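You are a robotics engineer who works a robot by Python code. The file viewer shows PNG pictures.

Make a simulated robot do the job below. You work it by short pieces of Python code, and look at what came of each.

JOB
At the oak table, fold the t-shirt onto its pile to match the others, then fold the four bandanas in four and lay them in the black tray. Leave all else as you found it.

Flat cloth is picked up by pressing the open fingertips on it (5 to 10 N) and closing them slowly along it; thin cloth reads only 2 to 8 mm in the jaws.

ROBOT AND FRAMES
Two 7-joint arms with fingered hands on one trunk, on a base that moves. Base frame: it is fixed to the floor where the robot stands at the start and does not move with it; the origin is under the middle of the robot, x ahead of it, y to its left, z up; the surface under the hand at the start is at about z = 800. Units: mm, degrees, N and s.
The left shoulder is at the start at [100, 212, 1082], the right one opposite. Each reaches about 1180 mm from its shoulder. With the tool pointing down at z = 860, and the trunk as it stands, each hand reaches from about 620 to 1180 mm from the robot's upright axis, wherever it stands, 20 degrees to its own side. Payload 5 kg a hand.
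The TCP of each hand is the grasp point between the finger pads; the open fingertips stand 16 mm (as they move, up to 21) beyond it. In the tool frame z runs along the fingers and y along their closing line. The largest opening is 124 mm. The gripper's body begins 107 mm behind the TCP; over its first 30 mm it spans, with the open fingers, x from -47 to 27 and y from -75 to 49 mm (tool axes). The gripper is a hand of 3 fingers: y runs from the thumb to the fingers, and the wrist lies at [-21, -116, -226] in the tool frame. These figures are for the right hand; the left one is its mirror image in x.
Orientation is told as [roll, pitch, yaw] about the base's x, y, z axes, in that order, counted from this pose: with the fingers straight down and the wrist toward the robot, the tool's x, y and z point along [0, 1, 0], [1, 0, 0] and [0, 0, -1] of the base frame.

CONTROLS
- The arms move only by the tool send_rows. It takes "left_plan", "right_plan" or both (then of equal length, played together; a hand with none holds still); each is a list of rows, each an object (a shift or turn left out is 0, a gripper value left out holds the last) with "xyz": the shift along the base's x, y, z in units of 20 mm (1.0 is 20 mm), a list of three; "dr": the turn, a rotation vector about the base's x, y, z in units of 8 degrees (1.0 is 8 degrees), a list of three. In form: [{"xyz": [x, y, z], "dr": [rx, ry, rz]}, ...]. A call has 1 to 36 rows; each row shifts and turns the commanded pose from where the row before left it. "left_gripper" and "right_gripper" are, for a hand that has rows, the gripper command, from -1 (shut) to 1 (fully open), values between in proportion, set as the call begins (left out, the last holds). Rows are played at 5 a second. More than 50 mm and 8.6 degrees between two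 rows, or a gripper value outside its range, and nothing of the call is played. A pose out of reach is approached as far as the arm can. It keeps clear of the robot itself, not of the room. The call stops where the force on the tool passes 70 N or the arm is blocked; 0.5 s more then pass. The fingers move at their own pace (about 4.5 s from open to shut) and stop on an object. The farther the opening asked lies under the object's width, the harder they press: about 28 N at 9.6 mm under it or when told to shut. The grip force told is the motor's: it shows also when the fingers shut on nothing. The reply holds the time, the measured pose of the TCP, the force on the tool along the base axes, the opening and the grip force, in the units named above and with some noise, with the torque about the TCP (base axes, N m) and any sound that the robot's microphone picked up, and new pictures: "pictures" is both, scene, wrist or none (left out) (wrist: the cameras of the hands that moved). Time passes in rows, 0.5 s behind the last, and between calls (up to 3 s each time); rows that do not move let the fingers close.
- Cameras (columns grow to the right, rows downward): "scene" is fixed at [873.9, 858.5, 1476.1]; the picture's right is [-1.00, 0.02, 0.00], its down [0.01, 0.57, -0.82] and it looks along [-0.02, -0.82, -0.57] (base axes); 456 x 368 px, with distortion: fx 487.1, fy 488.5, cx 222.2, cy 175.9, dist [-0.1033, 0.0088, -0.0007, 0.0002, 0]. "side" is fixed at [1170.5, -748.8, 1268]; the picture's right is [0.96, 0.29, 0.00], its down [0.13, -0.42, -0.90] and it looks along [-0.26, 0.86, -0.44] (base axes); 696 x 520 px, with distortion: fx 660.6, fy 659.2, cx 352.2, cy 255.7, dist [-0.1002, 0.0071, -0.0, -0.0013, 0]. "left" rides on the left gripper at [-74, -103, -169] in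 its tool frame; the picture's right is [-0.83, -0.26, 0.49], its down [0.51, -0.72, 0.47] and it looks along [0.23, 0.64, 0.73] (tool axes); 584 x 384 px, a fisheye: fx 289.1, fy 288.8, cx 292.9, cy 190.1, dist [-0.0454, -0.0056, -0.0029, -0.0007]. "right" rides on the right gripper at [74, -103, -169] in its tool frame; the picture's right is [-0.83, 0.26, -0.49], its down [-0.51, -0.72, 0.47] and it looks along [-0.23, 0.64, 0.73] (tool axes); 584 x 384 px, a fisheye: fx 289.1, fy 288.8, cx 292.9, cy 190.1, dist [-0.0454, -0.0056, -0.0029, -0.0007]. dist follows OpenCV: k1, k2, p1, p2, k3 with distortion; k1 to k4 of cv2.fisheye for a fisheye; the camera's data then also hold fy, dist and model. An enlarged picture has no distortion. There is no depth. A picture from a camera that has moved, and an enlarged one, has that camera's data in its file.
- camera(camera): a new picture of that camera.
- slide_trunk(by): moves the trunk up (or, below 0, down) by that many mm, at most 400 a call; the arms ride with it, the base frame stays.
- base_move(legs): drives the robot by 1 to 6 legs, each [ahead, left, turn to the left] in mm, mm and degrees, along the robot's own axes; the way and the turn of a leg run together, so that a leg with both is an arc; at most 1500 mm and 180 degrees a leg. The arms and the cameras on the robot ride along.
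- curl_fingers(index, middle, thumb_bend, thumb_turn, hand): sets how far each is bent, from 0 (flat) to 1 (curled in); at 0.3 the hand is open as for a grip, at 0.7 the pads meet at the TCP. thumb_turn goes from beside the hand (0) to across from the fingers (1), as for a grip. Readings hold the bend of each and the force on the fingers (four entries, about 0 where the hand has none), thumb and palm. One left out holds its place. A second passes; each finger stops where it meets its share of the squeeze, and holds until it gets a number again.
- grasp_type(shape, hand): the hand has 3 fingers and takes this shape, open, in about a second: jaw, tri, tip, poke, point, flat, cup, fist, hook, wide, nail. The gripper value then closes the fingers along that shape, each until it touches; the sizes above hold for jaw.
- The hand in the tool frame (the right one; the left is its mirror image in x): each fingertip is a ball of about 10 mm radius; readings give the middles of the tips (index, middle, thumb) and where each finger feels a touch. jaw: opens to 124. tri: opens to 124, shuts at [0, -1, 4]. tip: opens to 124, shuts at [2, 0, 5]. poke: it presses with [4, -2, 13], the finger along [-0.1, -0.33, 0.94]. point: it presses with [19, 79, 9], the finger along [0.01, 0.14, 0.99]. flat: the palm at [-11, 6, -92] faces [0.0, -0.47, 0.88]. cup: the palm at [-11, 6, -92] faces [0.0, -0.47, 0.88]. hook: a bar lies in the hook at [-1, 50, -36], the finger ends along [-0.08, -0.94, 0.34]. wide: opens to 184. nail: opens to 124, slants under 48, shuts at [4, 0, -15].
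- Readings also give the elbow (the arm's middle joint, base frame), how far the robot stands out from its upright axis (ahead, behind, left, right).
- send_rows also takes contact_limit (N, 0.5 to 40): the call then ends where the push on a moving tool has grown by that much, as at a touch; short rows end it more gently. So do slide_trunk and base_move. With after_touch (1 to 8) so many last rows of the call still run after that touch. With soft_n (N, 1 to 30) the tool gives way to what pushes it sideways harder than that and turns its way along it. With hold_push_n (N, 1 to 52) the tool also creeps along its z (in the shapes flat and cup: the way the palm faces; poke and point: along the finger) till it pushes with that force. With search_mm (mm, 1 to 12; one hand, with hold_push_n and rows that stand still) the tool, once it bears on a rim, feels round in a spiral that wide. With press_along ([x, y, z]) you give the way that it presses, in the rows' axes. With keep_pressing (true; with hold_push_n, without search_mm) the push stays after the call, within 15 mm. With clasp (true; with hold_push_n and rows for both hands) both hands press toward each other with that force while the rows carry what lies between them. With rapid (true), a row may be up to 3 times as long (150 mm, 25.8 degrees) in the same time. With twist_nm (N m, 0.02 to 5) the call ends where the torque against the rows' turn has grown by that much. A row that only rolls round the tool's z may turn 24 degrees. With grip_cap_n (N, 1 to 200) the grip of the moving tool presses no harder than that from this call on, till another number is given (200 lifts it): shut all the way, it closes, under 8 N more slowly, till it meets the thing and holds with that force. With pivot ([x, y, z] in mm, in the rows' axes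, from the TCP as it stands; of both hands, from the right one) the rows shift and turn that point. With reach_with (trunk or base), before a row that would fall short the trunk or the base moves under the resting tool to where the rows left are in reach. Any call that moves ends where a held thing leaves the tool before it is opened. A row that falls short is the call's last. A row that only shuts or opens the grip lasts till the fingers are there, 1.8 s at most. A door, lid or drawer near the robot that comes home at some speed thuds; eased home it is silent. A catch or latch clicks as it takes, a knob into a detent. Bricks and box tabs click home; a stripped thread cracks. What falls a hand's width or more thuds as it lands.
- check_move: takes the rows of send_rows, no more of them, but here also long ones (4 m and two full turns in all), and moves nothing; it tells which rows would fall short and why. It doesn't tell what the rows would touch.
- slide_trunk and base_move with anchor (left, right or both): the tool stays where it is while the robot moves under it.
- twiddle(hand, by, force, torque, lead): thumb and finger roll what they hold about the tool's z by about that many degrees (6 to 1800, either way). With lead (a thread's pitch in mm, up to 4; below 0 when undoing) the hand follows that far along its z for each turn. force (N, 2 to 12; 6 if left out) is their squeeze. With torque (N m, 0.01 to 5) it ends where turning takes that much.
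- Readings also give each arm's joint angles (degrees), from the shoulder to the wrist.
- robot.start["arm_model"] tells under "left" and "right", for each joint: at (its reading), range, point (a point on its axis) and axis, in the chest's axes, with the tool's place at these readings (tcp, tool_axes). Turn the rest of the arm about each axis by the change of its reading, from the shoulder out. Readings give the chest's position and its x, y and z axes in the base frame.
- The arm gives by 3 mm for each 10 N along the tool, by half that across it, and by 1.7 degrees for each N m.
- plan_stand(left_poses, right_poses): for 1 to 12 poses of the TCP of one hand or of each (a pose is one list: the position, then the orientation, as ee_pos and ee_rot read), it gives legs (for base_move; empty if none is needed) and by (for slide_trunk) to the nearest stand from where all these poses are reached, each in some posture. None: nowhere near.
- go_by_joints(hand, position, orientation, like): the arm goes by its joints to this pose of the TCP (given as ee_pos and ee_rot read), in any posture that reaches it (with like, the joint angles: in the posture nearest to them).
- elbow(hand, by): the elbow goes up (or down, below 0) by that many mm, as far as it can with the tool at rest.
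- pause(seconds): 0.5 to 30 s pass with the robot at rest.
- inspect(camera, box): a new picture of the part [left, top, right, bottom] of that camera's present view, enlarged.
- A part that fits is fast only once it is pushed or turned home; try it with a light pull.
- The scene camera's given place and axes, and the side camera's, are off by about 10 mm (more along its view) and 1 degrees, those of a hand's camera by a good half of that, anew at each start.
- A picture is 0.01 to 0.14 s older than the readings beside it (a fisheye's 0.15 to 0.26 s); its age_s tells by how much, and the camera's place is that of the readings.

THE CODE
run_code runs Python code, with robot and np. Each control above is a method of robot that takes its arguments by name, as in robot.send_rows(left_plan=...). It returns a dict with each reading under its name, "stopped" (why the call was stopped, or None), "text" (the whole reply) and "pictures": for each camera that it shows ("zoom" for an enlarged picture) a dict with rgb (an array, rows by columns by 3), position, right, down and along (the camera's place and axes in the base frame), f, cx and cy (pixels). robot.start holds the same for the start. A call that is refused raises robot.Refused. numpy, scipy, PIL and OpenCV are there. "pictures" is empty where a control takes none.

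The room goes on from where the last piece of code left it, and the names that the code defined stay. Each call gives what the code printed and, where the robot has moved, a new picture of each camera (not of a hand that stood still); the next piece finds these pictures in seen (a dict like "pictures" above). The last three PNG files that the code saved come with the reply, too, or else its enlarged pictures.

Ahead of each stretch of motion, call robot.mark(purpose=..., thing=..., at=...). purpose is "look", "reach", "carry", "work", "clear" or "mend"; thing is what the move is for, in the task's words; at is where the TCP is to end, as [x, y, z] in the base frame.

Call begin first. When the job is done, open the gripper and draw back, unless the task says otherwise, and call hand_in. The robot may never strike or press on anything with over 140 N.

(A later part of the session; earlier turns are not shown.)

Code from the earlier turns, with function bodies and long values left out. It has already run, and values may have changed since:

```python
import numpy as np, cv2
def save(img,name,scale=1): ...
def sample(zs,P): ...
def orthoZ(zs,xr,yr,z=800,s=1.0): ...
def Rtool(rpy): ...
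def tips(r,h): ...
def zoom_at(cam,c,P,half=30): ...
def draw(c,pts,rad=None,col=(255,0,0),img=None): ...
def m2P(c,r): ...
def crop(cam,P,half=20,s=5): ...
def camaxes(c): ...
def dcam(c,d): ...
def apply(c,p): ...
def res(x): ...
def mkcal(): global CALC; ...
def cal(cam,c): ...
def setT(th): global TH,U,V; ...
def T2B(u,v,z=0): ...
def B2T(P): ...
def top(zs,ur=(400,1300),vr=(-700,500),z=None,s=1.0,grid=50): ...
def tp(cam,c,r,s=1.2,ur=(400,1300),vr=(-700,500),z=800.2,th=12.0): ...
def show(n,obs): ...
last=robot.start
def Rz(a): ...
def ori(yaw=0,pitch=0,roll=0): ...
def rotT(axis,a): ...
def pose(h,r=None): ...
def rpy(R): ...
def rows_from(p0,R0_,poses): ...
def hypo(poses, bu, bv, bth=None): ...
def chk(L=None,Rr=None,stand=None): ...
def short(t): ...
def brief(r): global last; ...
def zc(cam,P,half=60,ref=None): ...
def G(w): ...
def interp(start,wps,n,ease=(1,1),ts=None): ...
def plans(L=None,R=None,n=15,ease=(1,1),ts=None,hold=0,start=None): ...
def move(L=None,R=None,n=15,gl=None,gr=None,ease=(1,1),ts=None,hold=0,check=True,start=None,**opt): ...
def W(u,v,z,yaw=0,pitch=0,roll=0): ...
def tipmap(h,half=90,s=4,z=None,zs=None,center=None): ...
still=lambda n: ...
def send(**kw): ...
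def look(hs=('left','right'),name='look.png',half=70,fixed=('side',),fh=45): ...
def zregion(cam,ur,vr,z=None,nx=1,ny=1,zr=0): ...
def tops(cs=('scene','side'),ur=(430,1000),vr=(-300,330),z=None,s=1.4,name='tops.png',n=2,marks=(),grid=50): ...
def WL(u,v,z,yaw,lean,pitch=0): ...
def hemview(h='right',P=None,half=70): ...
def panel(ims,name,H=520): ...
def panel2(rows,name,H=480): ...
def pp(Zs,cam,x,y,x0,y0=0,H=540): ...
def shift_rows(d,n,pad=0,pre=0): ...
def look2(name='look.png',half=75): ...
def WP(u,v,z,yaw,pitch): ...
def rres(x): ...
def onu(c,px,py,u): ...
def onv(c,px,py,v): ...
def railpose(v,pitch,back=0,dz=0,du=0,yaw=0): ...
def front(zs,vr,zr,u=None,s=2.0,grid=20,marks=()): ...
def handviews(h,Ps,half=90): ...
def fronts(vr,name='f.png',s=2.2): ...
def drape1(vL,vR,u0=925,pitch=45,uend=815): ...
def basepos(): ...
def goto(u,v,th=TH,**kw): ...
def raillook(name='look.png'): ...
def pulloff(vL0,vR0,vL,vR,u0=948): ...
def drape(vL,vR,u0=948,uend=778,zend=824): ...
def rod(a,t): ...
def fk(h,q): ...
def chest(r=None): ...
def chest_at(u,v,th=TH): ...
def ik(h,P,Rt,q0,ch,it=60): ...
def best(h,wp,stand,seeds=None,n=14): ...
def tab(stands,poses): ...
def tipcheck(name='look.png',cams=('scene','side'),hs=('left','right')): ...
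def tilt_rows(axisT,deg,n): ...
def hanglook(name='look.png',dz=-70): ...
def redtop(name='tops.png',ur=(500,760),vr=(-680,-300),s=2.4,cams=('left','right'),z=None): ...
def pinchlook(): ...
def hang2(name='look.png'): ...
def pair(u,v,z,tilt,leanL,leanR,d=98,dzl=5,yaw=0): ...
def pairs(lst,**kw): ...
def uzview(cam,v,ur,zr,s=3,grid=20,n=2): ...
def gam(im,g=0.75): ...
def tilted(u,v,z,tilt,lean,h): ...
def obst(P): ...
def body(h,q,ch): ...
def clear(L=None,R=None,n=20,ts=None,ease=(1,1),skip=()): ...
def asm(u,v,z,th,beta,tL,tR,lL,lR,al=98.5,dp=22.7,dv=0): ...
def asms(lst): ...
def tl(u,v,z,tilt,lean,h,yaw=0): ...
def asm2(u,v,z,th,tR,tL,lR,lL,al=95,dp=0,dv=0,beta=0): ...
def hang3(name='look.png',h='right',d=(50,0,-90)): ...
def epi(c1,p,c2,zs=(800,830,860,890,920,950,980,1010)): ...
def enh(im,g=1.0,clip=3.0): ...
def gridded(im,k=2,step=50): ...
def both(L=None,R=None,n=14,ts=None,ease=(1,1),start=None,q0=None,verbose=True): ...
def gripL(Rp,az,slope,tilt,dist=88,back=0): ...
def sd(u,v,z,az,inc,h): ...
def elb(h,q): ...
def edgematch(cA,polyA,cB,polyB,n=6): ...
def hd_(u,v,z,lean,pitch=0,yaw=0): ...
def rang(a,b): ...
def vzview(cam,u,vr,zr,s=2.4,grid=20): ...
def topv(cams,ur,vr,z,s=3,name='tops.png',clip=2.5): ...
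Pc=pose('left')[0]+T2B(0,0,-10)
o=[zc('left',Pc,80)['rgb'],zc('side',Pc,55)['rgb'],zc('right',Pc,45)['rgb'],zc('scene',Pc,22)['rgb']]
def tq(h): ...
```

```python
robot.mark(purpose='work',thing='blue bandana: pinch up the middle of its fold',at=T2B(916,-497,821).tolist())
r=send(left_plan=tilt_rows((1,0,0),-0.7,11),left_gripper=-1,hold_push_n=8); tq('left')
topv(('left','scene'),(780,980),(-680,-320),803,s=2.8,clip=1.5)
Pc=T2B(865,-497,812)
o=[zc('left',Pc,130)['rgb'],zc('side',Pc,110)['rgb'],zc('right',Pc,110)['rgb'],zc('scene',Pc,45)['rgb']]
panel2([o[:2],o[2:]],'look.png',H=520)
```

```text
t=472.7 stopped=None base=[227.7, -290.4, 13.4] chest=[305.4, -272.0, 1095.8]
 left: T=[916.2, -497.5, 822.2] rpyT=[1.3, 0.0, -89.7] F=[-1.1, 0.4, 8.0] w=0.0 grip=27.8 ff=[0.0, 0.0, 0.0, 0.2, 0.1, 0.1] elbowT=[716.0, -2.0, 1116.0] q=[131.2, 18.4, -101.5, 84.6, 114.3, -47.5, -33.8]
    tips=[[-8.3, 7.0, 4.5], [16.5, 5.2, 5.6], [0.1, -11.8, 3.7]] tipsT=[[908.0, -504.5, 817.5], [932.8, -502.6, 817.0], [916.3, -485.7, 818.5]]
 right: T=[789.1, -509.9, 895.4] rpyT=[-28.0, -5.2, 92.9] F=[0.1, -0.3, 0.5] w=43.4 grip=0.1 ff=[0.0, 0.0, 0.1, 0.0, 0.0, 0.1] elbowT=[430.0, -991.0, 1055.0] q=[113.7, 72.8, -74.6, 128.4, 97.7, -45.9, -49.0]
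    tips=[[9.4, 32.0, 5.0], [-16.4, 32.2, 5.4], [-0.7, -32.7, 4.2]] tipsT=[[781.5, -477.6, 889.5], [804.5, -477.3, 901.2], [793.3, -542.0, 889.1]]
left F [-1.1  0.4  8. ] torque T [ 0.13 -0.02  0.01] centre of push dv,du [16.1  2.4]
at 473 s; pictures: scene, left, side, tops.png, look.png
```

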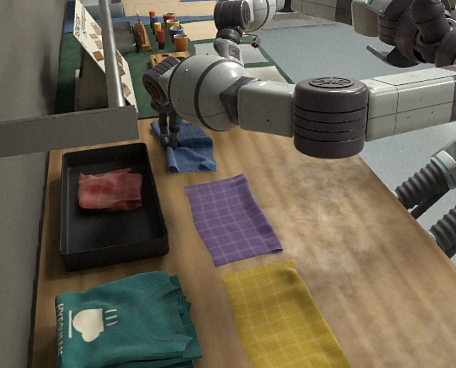

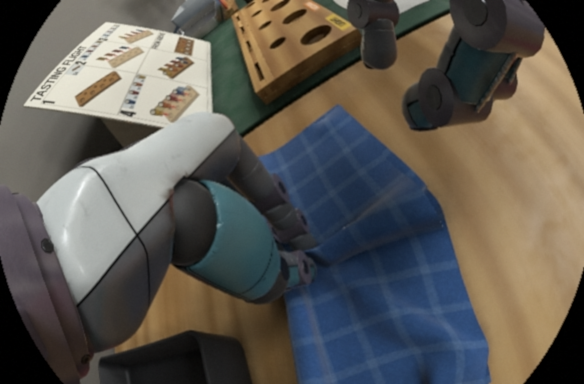

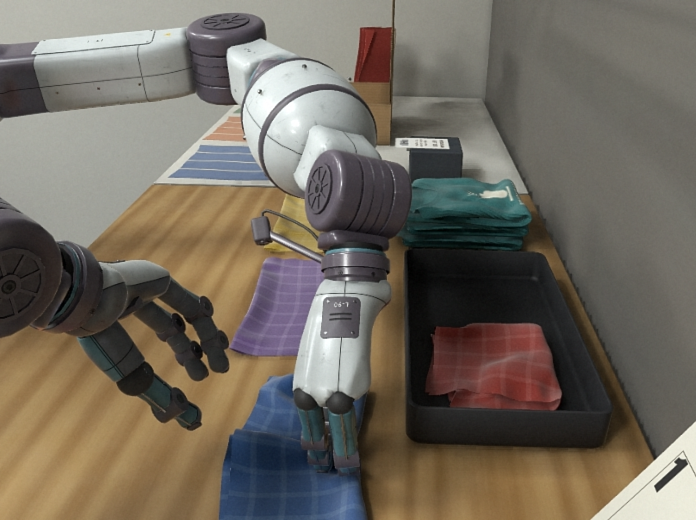

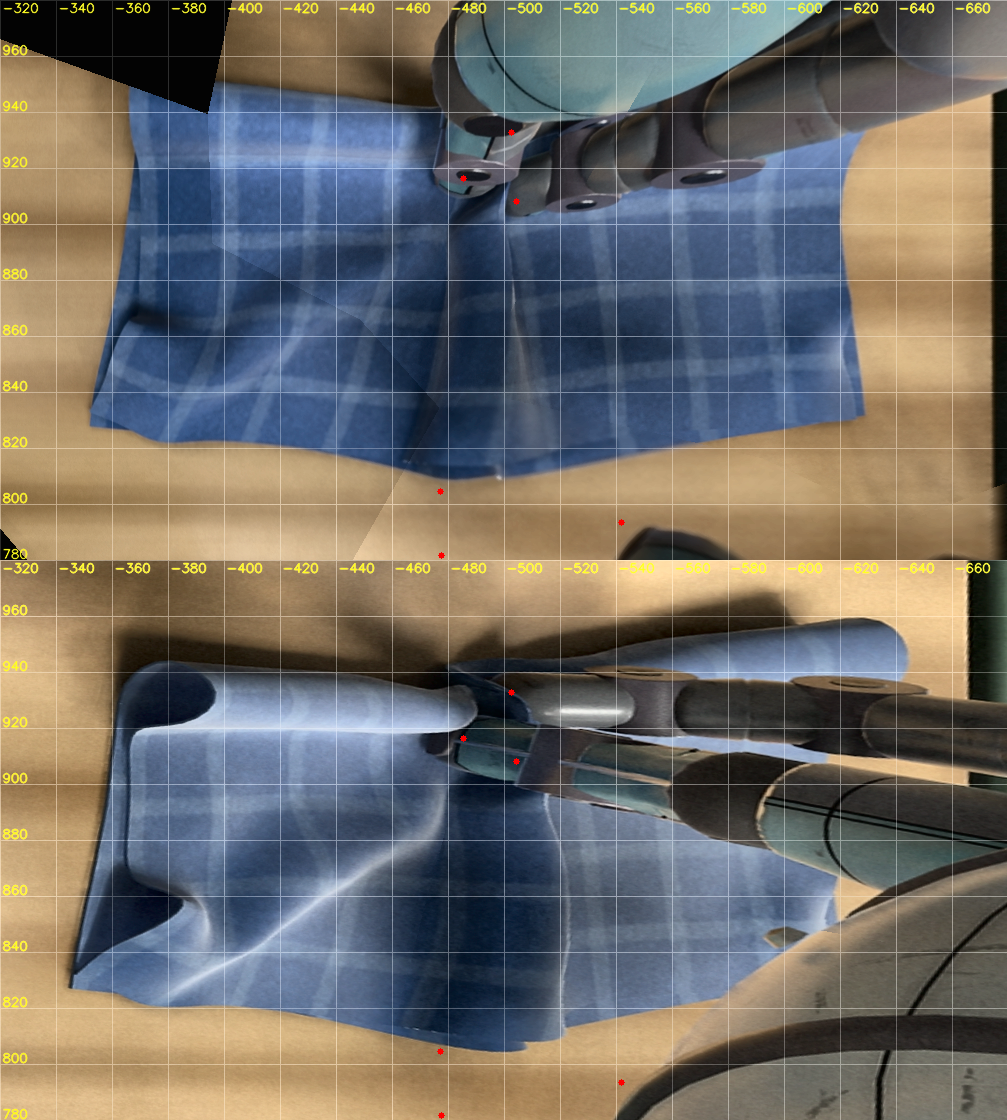

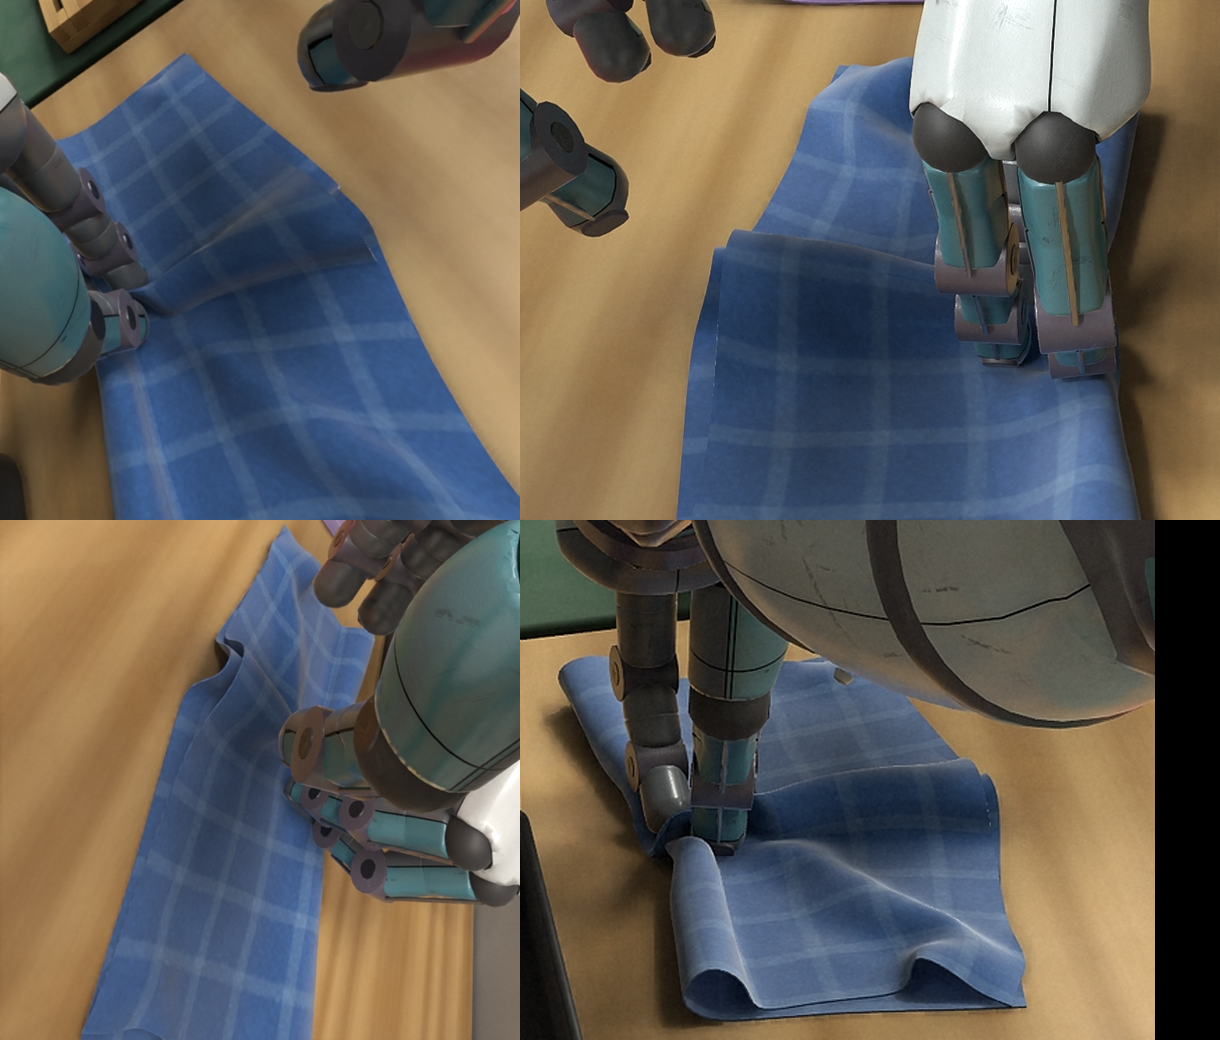

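```python
Lw=[tilted(916,-497,844,-9,0,'left')]; Rw=[tilted(822,-493,868,14,-3,'right')]
both(Lw,Rw,n=7)
robot.mark(purpose='reach',thing='blue bandana: near end of the middle ridge',at=T2B(832,-492,822).tolist())
r=move(Lw,Rw,n=7,hold=1)
topv(('left','side'),(780,980),(-680,-320),803,s=2.8,clip=1.5)
Pc=T2B(830,-492,815)
A=zc('left',Pc,75); C=zc('side',Pc,70); B=zc('right',Pc,60); D=zc('scene',Pc,30)
panel2([[A['rgb'],C['rgb']],[B['rgb'],D['rgb']]],'look.png',H=584)
```

```text
hand-hand (57, 'palm', 'palm', 6) margin {'left': 39, 'right': 16} err {'left': np.float64(0.0), 'right': np.float64(0.1)} {'l:table': (24, 'fing', 0), 'l:tray': (56, 'thumb', 5)}
>> ["left joints allow a turn about the tool's z of: [80.0, -80.0]", "right joints allow a turn about the tool's z of: [180.0, -160.0]"]
t=475.0 stopped=None base=[227.7, -290.4, 13.4] chest=[305.6, -271.9, 1097.6]
 left: T=[916.7, -496.7, 840.9] rpyT=[-9.2, 0.2, -90.2] F=[-6.5, 28.8, -9.2] w=0.0 grip=28.1 ff=[0.1, 0.0, 0.1, 0.0, 0.0, 0.1] elbowT=[721.0, -21.0, 1102.0] q=[128.7, 16.0, -97.2, 76.3, 123.2, -58.2, -37.3]
    tips=[[-9.7, 5.2, 5.0], [15.9, 4.1, 5.1], [-0.3, -9.0, 4.2]] tipsT=[[906.3, -501.8, 837.5], [931.5, -500.8, 833.3], [915.7, -487.7, 836.8]]
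 right: T=[822.0, -493.0, 867.7] rpyT=[-14.1, -3.0, 90.8] F=[0.2, -0.4, 0.5] w=43.4 grip=0.2 ff=[0.1, 0.0, 0.1, 0.0, 0.1, 0.1] elbowT=[501.0, -955.0, 1047.0] q=[115.4, 63.2, -77.0, 117.3, 103.4, -55.9, -45.8]
    tips=[[9.4, 32.0, 5.0], [-16.4, 32.2, 5.4], [-0.7, -32.7, 4.2]] tipsT=[[813.6, -460.8, 862.2], [838.7, -460.6, 868.1], [824.1, -525.5, 862.1]]
at 478 s; pictures: scene, right, left, side, tops.png, look.png
```

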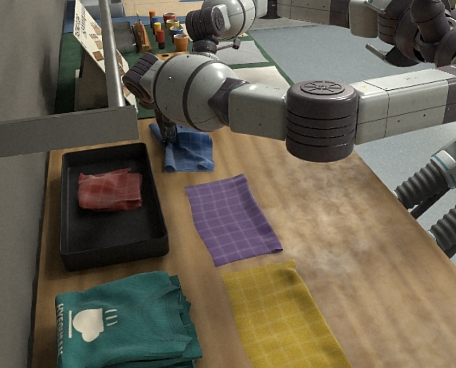

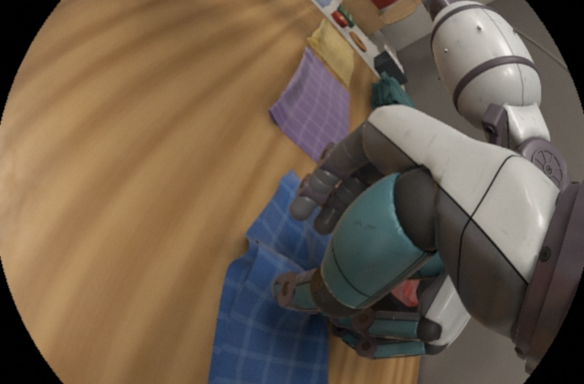

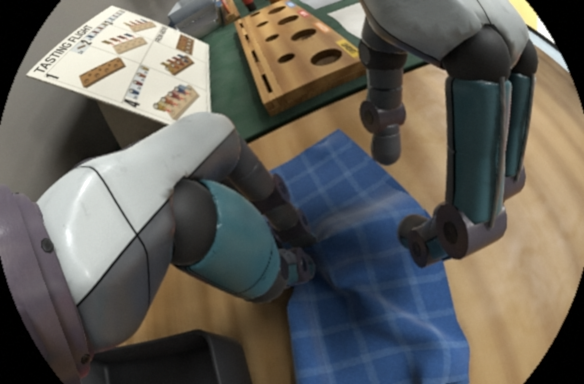

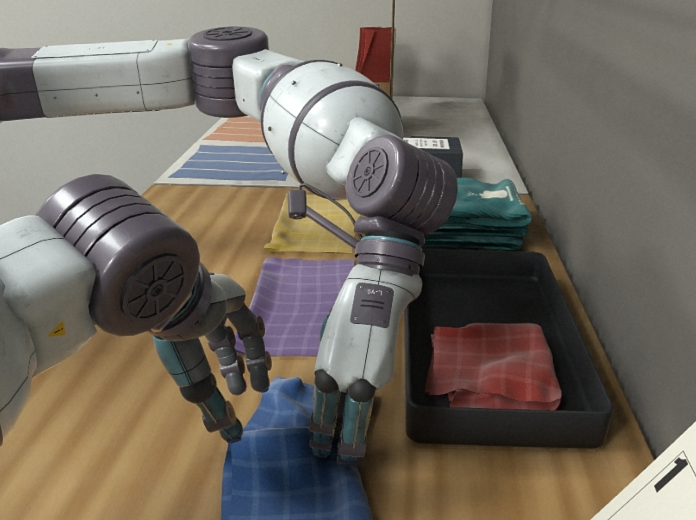

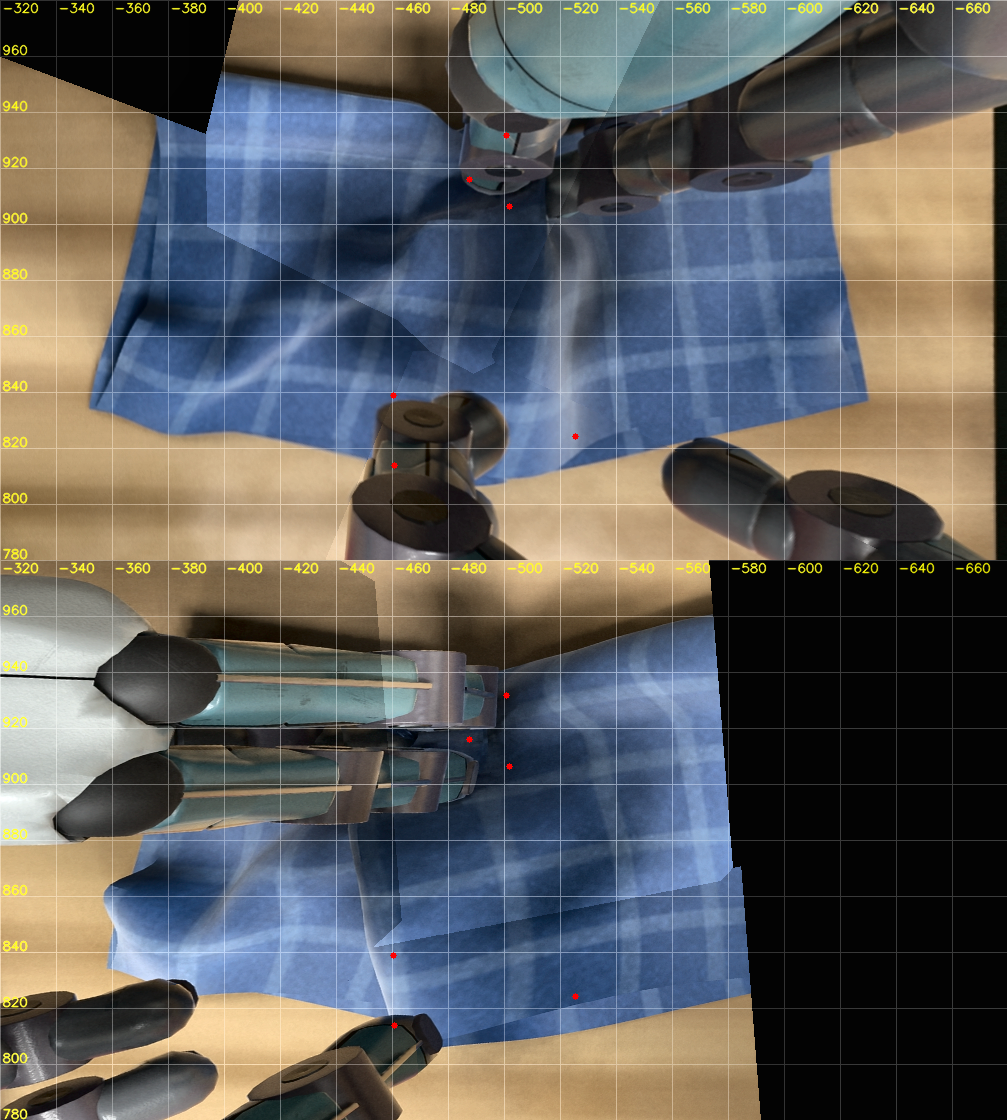

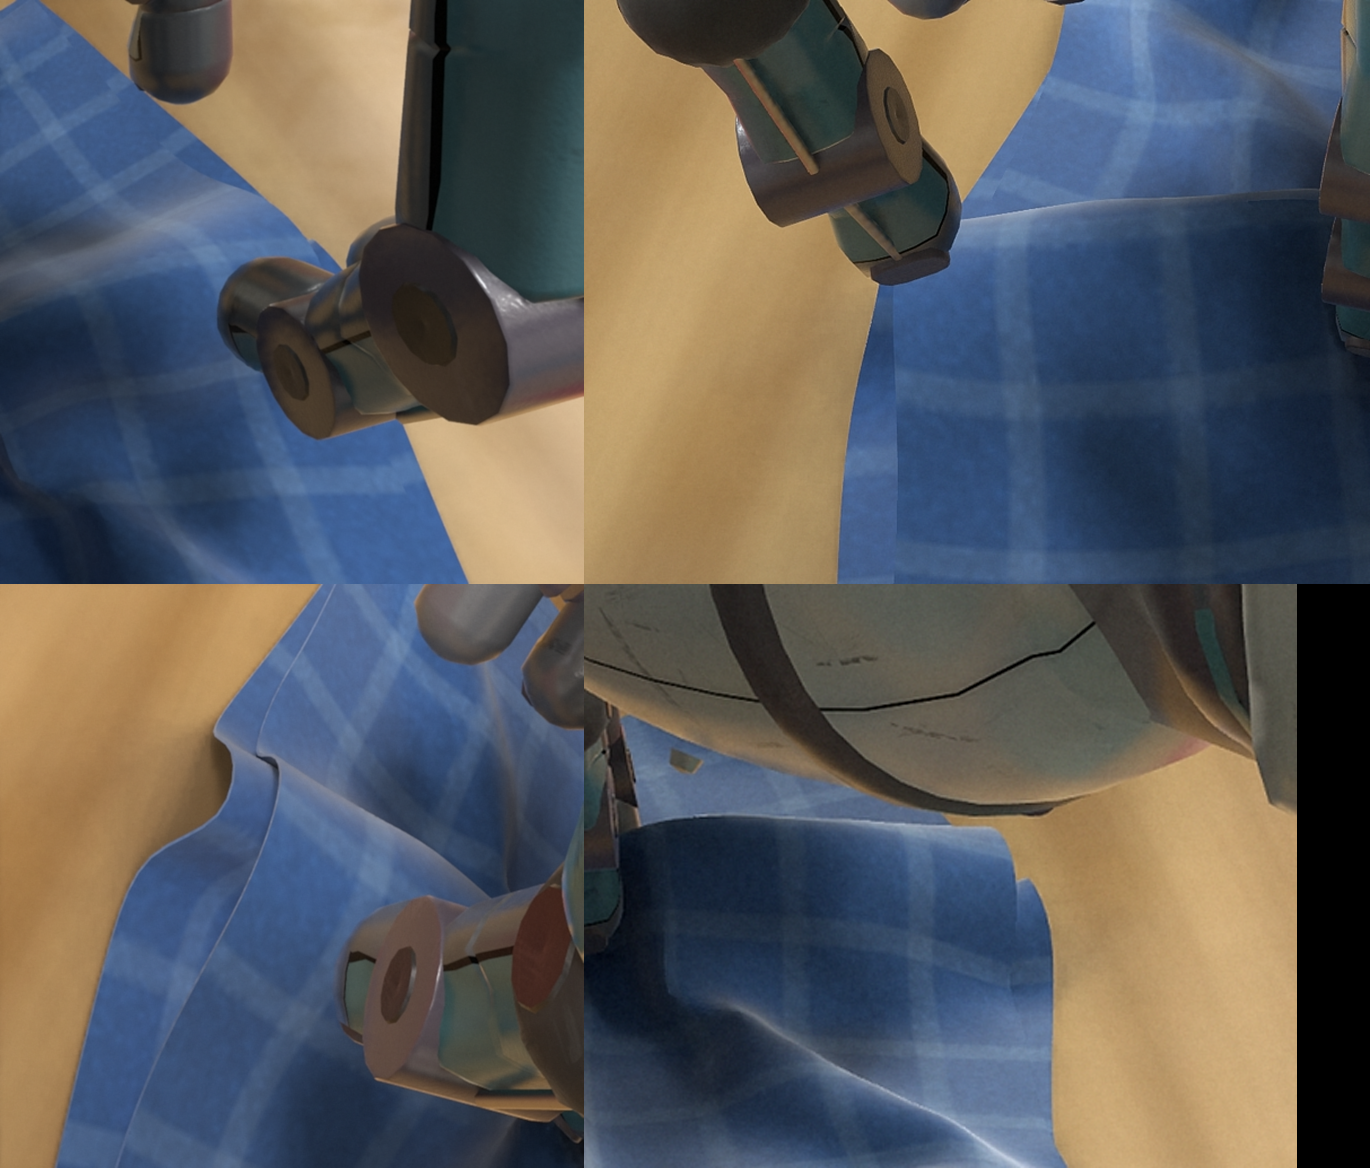

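```python
print([l for l in last['text'].split('\n') if l.startswith('left_') and ('touch' in l or 'torque' in l or 'force' in l)])
r=robot.pause(seconds=0.5); brief(r); tq('left')
```

```text
['left_wrist_force: [-6.5, 28.8, -9.2]', 'left_torque: [0.45, 0.05, -0.26]', 'left_finger_force: 28.1', 'left_finger forces: [0.1, 0.0, 0.1, 0.0, 0.0, 0.1]']
t=481.2 stopped=None base=[227.8, -290.5, 13.4] chest=[305.8, -272.2, 1097.6]
 left: T=[916.6, -497.2, 840.6] rpyT=[-9.3, 0.1, -90.2] F=[0.3, 0.3, -0.3] w=0.0 grip=28.2 ff=[0.1, 0.0, 0.0, 0.0, 0.0, 0.1] elbowT=[720.0, -21.0, 1101.0] q=[128.7, 16.0, -97.1, 76.3, 123.2, -58.2, -37.4]
    tips=[[-9.7, 5.2, 5.0], [15.9, 4.1, 5.1], [0.5, -8.7, 2.0]] tipsT=[[906.2, -502.3, 837.2], [931.5, -501.3, 833.0], [916.8, -488.5, 838.6]]
 right: T=[822.1, -493.4, 867.6] rpyT=[-14.1, -3.0, 90.8] F=[0.0, -0.4, 0.3] w=43.4 grip=0.1 ff=[0.1, 0.0, 0.0, 0.0, 0.0, 0.0] elbowT=[501.0, -955.0, 1047.0] q=[115.4, 63.2, -77.0, 117.3, 103.4, -55.9, -45.8]
    tips=[[9.4, 32.0, 5.0], [-16.4, 32.2, 5.4], [-0.7, -32.7, 4.2]] tipsT=[[813.8, -461.2, 862.1], [838.9, -460.9, 868.0], [824.3, -525.8, 862.0]]
left F [ 0.3  0.3 -0.3] torque T [-0.03  0.06 -0.02] centre of push dv,du [-27.8 -57.7]
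at 481 s; pictures: scene, side
```

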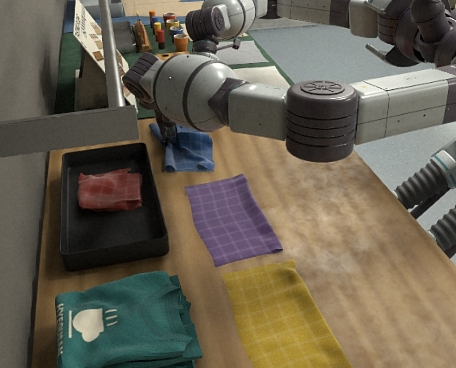

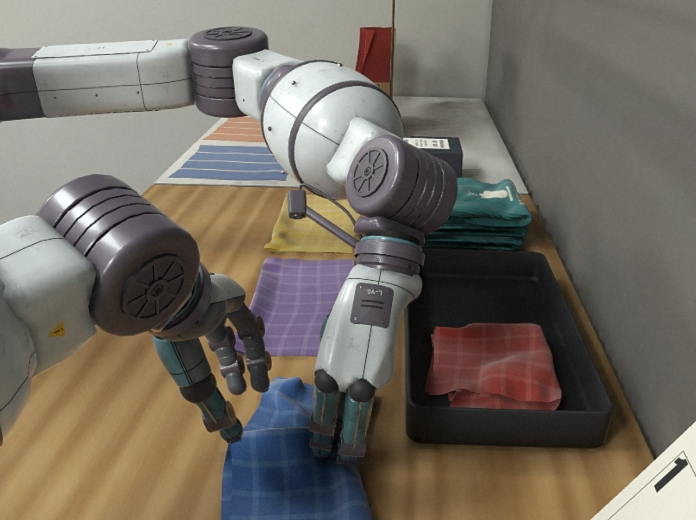

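```python
k=584/D['rgb'].shape[0]
show('bottom crest',[(B,222,738-584),(D,(1030-584)/k,(879-584)/k)])
show('top crest',[(B,272,760-584),(D,(998-584)/k,(828-584)/k)])
show('bottom right foot',[(B,135,875-584),(C,(846-584)/(584/C['rgb'].shape[0]),425/(584/C['rgb'].shape[0]))])
im=vzview('right',812,(-580,-400),(790,860),s=6); save(enh(im,clip=1.5),'a.png')
topv(('left','side','scene'),(790,930),(-600,-380),825,s=3.2,clip=2)
```

```text
bottom crest [ 806.6 -483.3  817.7] [5.3 5.3]
top crest [ 812.5 -488.1  828.9] [5.6 5.6]
bottom right foot [ 806.5 -503.6  793.9] [1.2 1.2]
at 487 s; pictures: a.png, tops.png
```

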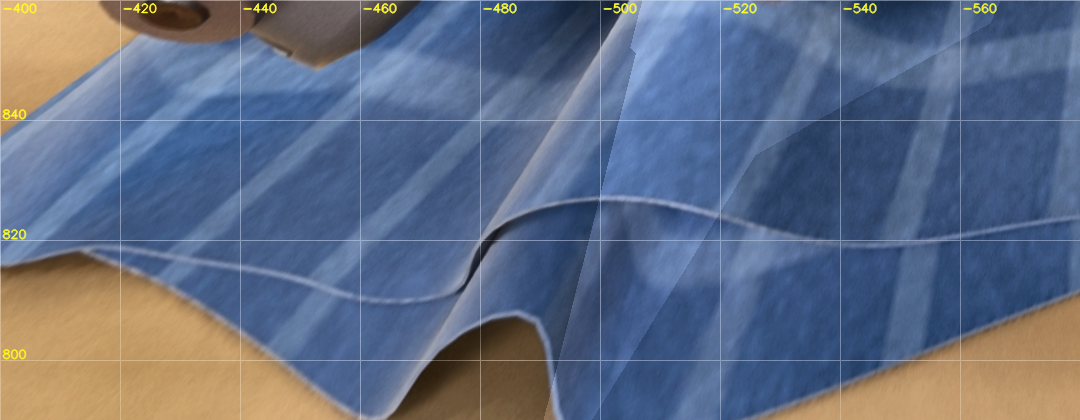

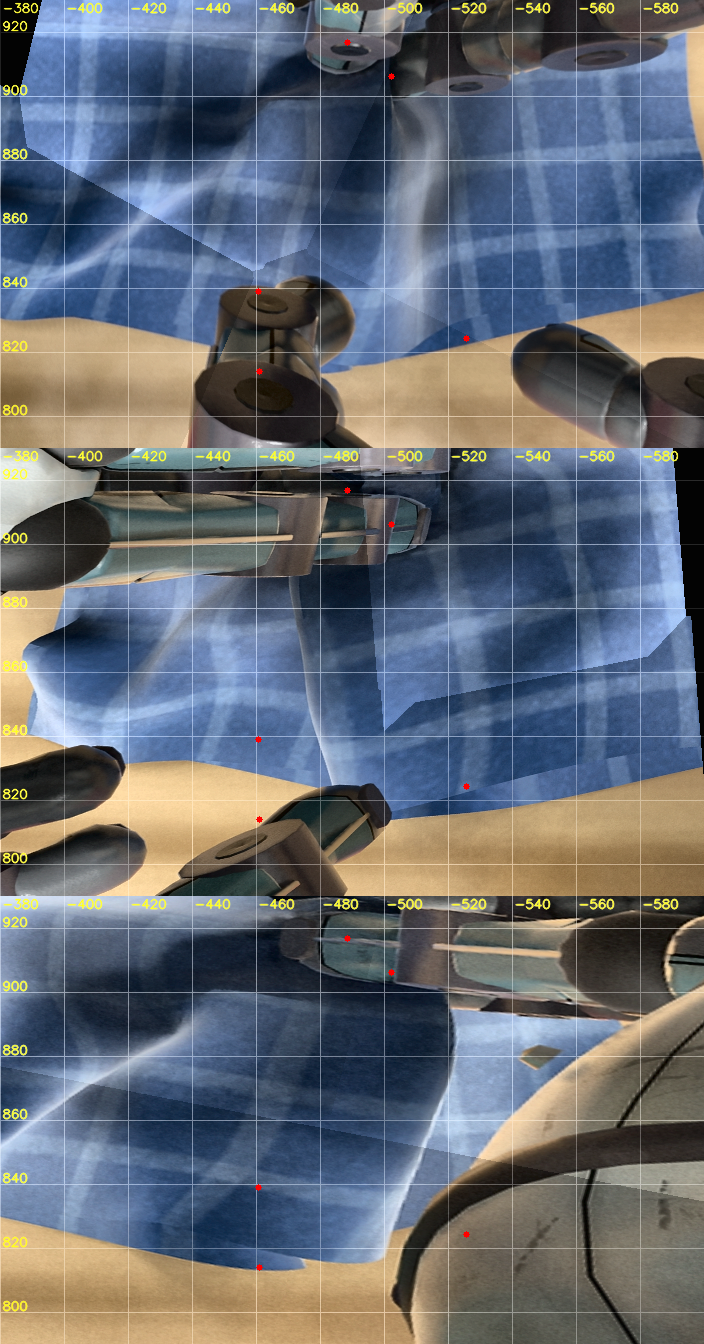

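```python
Rw=[tilted(835,-491,842,8,-1,'right'),tilted(838,-490,816.5,6,0,'right')]
both(None,Rw,n=7)
r=move(None,Rw,n=7,ts=[0.55,1],gr=27,hold=1); tq('right')
Pc=T2B(830,-492,812)
A=zc('left',Pc,75); C=zc('side',Pc,70); B=zc('right',Pc,75); D=zc('scene',Pc,30)
panel2([[A['rgb'],C['rgb']],[B['rgb'],D['rgb']]],'look.png',H=584)
```

```text
hand-hand (26, 'palm', 'palm', 6) margin {'left': 39, 'right': 27} err {'left': np.float64(0.0), 'right': np.float64(0.0)} {'l:table': (38, 'fing', 0), 'l:tray': (55, 'thumb', 0), 'r:table': (15, 'fing', 6)}
>> ["right joints allow a turn about the tool's z of: [180.0, -80.0]"]
t=491.7 stopped=None base=[227.7, -290.5, 13.4] chest=[305.7, -272.3, 1097.1]
 left: T=[916.6, -497.0, 840.9] rpyT=[-9.3, 0.1, -90.2] F=[-0.1, -0.2, 0.0] w=0.0 grip=27.8 ff=[0.1, 0.1, 0.0, 0.1, 0.0, 0.1] elbowT=[721.0, -22.0, 1101.0] q=[128.7, 16.1, -97.1, 76.3, 123.2, -58.2, -37.3]
    tips=[[-9.7, 5.2, 5.0], [15.9, 4.1, 5.1], [0.5, -8.7, 2.0]] tipsT=[[906.2, -502.1, 837.5], [931.4, -501.1, 833.3], [916.8, -488.3, 838.9]]
 right: T=[838.2, -490.1, 816.8] rpyT=[-6.0, -0.1, 90.2] F=[-0.2, -0.3, 0.7] w=26.0 grip=0.1 ff=[0.1, 0.1, 0.0, 0.0, 0.0, 0.0] elbowT=[535.0, -931.0, 1034.0] q=[114.5, 58.1, -80.5, 110.1, 105.0, -59.9, -45.8]
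    tips=[[8.6, 23.3, 5.1], [-15.1, 23.1, 4.8], [-0.1, -25.1, 2.8]] tipsT=[[830.1, -466.8, 810.9], [853.7, -466.9, 813.6], [838.7, -515.2, 814.0]]
right F [-0.2 -0.3  0.7] torque T [-0.02 -0.03 -0.05] centre of push dv,du [-16.4  27. ]
at 492 s; pictures: scene, right, side, look.png
```

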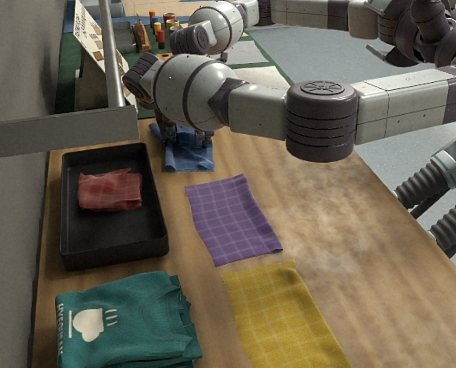

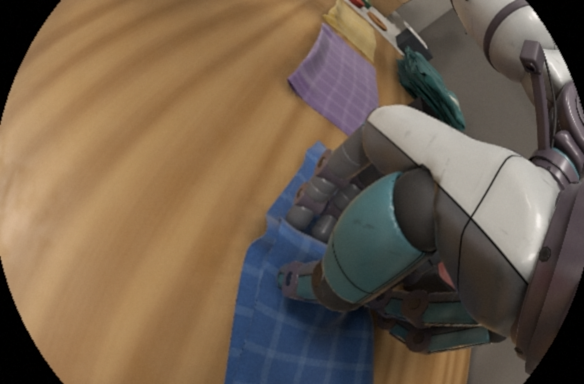

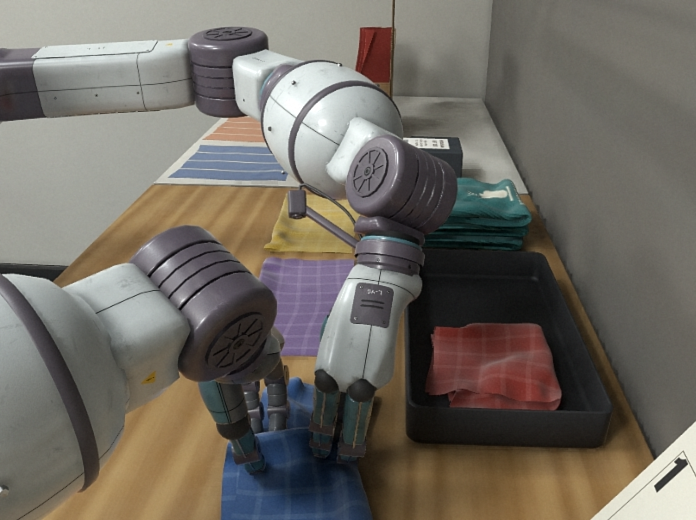

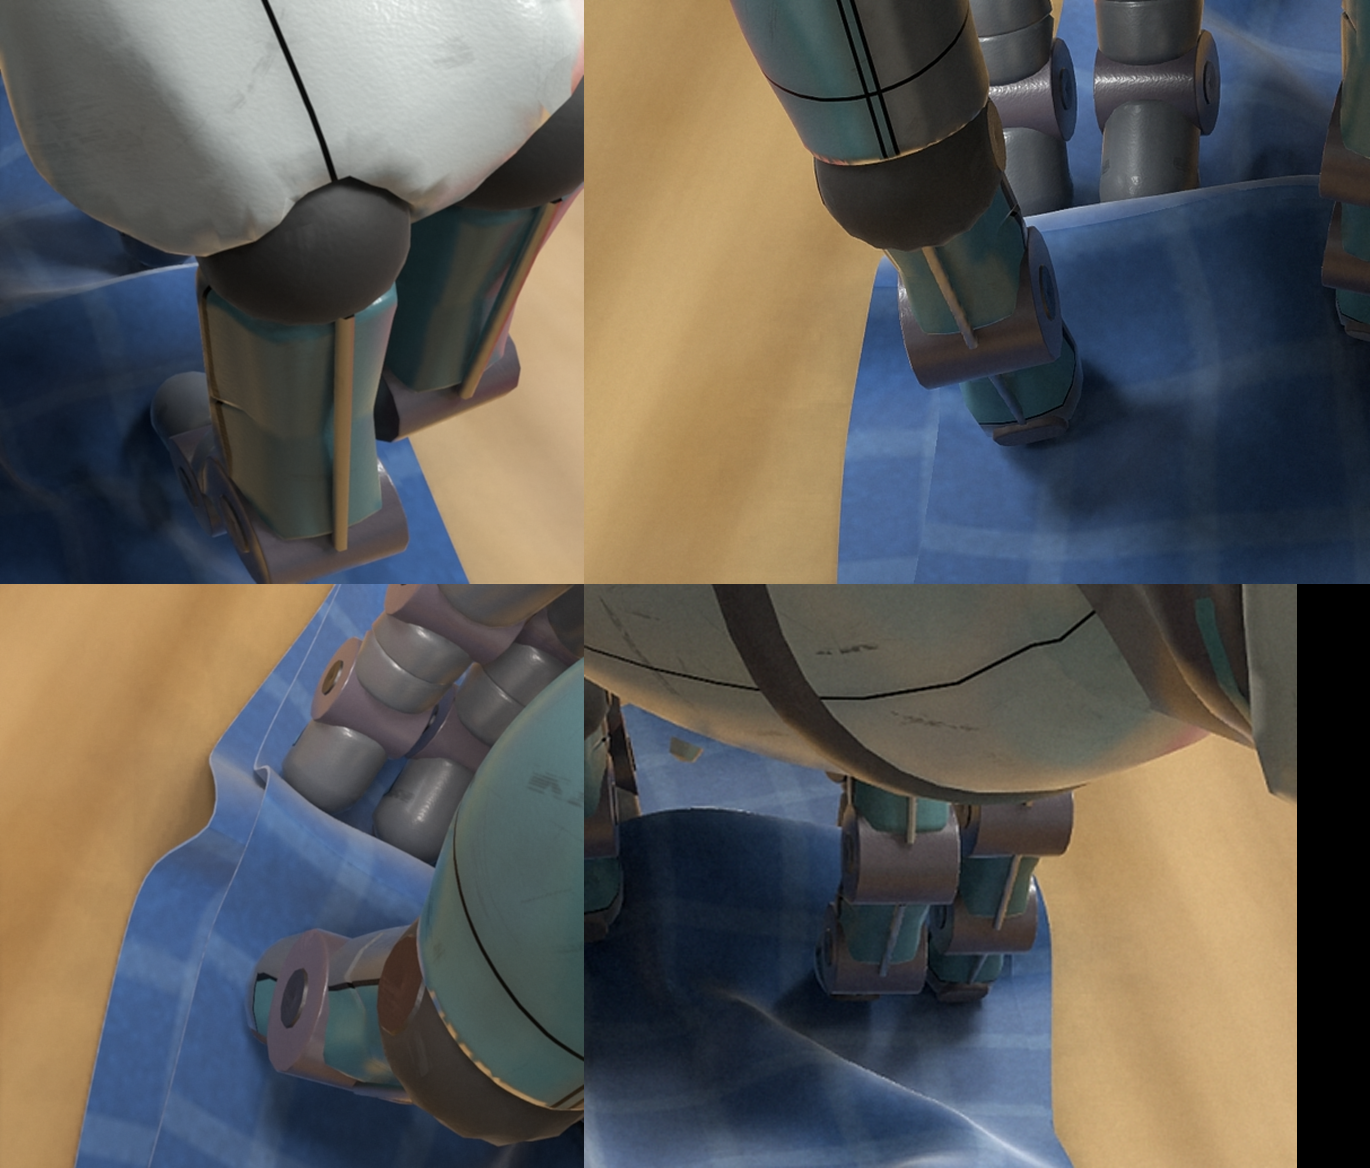

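```python
robot.mark(purpose='work',thing='blue bandana: grip the middle ridge',at=T2B(838,-490,817).tolist())
r=send(right_plan=still(6),right_gripper=-1); tq('right')
Pc=T2B(830,-492,812)
A=zc('left',T2B(870,-492,812),130); C=zc('side',Pc,70); B=zc('right',Pc,60); D=zc('scene',T2B(870,-492,812),45)
panel2([[A['rgb'],C['rgb']],[B['rgb'],D['rgb']]],'look.png',H=584)
```

```text
t=494.9 stopped=None base=[227.8, -290.5, 13.4] chest=[305.8, -272.2, 1097.1]
 left: T=[916.6, -496.8, 840.7] rpyT=[-9.3, 0.1, -90.2] F=[-0.6, -0.4, -0.1] w=0.0 grip=27.6 ff=[0.0, 0.0, 0.1, 0.1, 0.1, 0.1] elbowT=[722.0, -21.0, 1101.0] q=[128.7, 16.1, -97.1, 76.3, 123.2, -58.2, -37.3]
    tips=[[-9.7, 5.2, 5.0], [15.9, 4.1, 5.1], [0.5, -8.7, 2.0]] tipsT=[[906.2, -501.9, 837.3], [931.5, -500.9, 833.1], [916.8, -488.1, 838.7]]
 right: T=[838.5, -490.1, 817.2] rpyT=[-6.1, -0.1, 90.2] F=[0.5, -0.3, 2.7] w=0.0 grip=27.8 ff=[0.0, 0.0, 0.0, 0.0, 0.0, 0.1] elbowT=[535.0, -931.0, 1034.0] q=[114.6, 58.1, -80.5, 110.1, 105.1, -59.9, -45.8]
    tips=[[8.4, 4.6, 6.3], [-15.9, 5.2, 3.6], [-0.1, -12.9, 4.7]] tipsT=[[830.8, -485.5, 810.1], [854.6, -484.8, 815.3], [839.1, -502.9, 812.5]]
right F [ 0.5 -0.3  2.7] torque T [-0.04 -0.02 -0.03] centre of push dv,du [-13.3   8.4]
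at 495 s; pictures: scene, right, side, look.png
```

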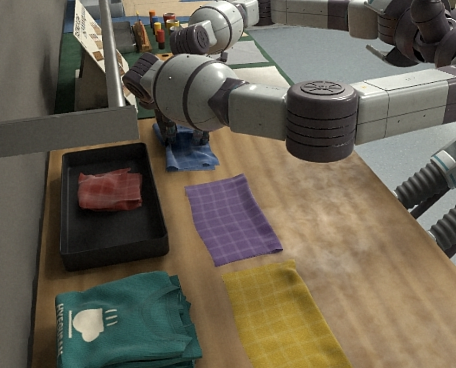

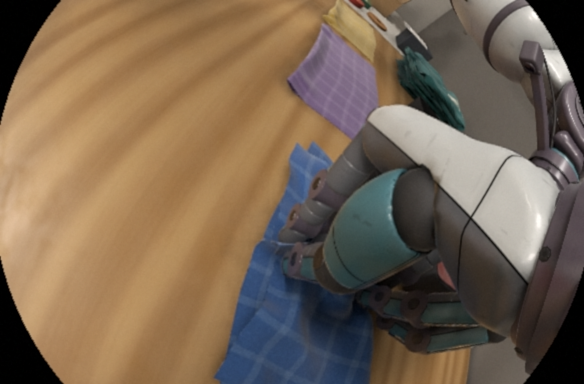

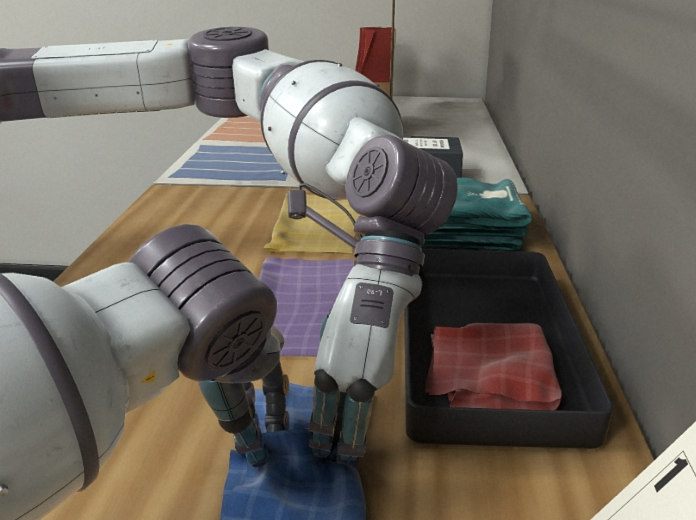

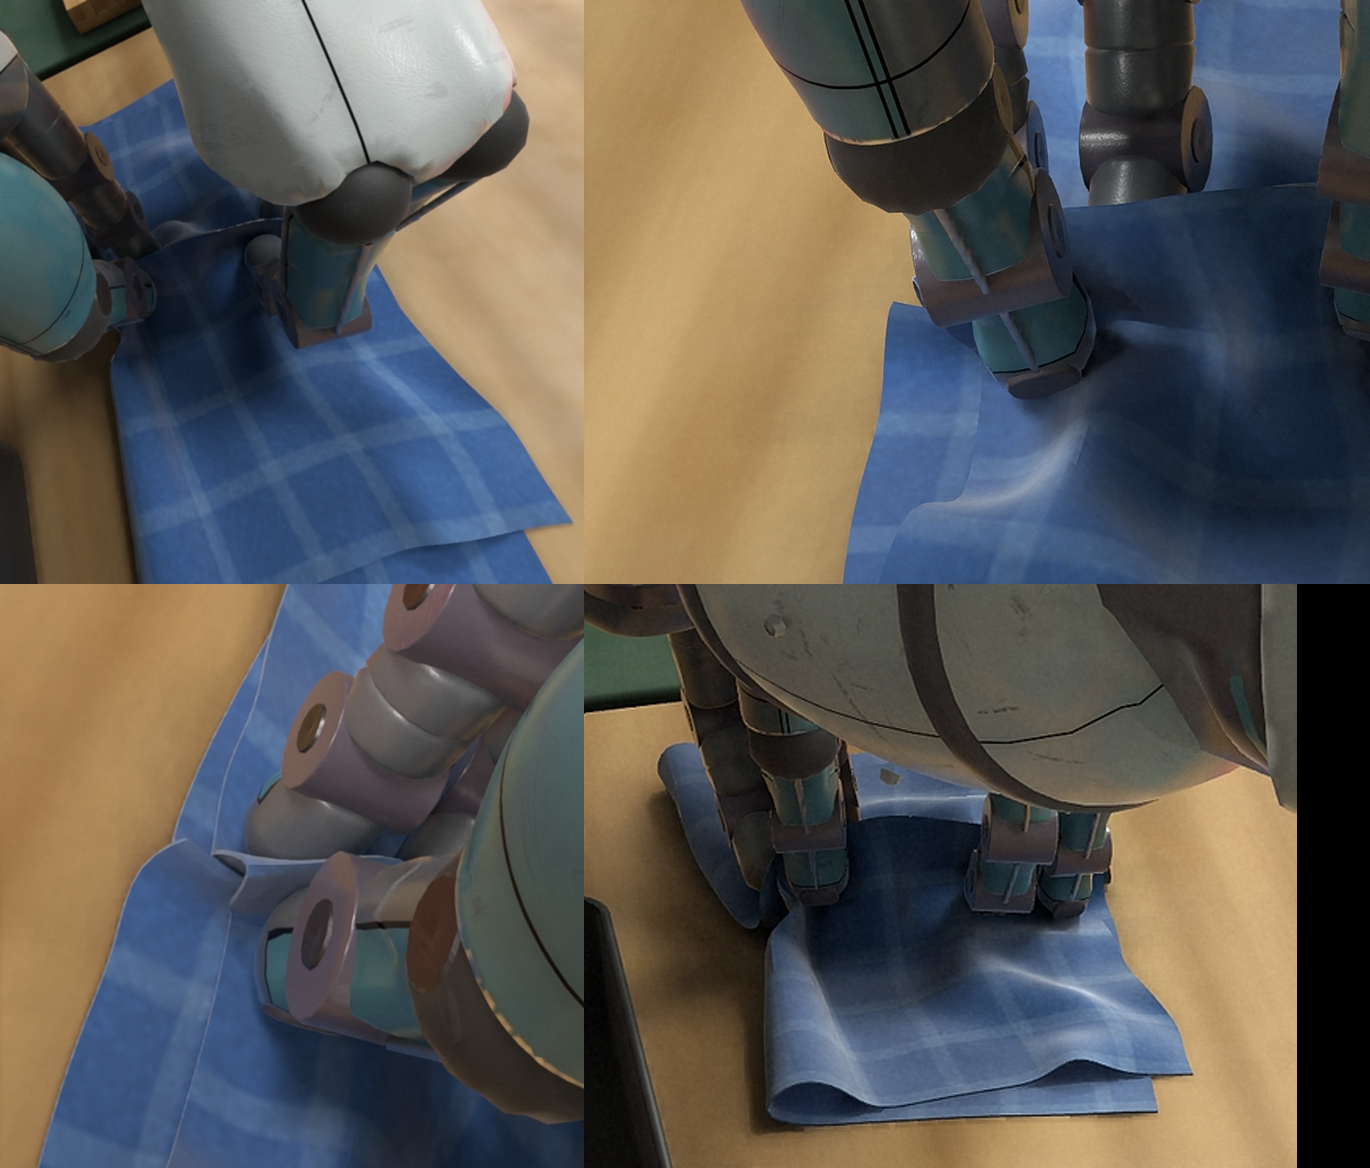

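```python
Lw=[tilted(916,-495,880,-7,4,'left')]; Rw=[tilted(836,-492,872,6,-4,'right')]
both(Lw,Rw,n=7)
robot.mark(purpose='work',thing='blue bandana: second fold, lift by the middle line',at=Rw[-1][0].tolist())
r=move(Lw,Rw,n=7,hold=1); tq('right')
Pc=T2B(830,-492,845)
A=zc('left',T2B(870,-492,830),130); C=zc('side',T2B(860,-492,830),110); B=zc('right',Pc,90); D=zc('scene',T2B(870,-492,830),45)
panel2([[A['rgb'],C['rgb']],[B['rgb'],D['rgb']]],'look.png',H=584)
```

```text
hand-hand (23, 'palm', 'palm', 3) margin {'left': 39, 'right': 34} err {'left': np.float64(0.1), 'right': np.float64(0.0)} {'l:table': (41, 'fing', 0), 'l:tray': (55, 'thumb', 0), 'r:table': (21, 'fing', 0)}
>> ["left joints allow a turn about the tool's z of: [120.0, -80.0]", "right joints allow a turn about the tool's z of: [180.0, -130.0]"]
t=497.6 stopped=None base=[227.8, -290.5, 13.4] chest=[306.2, -272.3, 1096.1]
 left: T=[915.9, -495.8, 879.9] rpyT=[-7.2, -3.8, -89.8] F=[-1.2, -0.6, 0.2] w=0.0 grip=27.9 ff=[0.0, 0.0, 0.1, 0.0, 0.1, 0.0] elbowT=[715.0, 0.0, 1114.0] q=[130.3, 18.7, -95.2, 79.7, 124.0, -55.9, -37.2]
    tips=[[-9.7, 5.2, 5.0], [15.9, 4.1, 5.1], [0.5, -8.7, 2.0]] tipsT=[[905.7, -501.3, 876.5], [931.1, -500.3, 873.1], [916.1, -487.2, 877.3]]
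 right: T=[835.9, -491.9, 870.9] rpyT=[-5.8, -3.7, 90.3] F=[1.4, 0.3, 0.0] w=0.0 grip=27.7 ff=[0.1, 0.0, 0.1, 0.0, 0.0, 0.0] elbowT=[528.0, -939.0, 1048.0] q=[117.1, 59.6, -77.8, 110.4, 110.9, -61.6, -46.6]
    tips=[[8.4, 4.6, 6.3], [-16.3, 2.6, 1.6], [-0.3, -11.7, 4.7]] tipsT=[[828.1, -486.9, 864.1], [852.2, -489.2, 871.1], [836.7, -503.3, 865.5]]
right F [1.4 0.3 0. ] torque T [-0.01  0.   -0.01] centre of push dv,du [-9.7 -2.2]
at 498 s; pictures: scene, right, left, side, look.png
```

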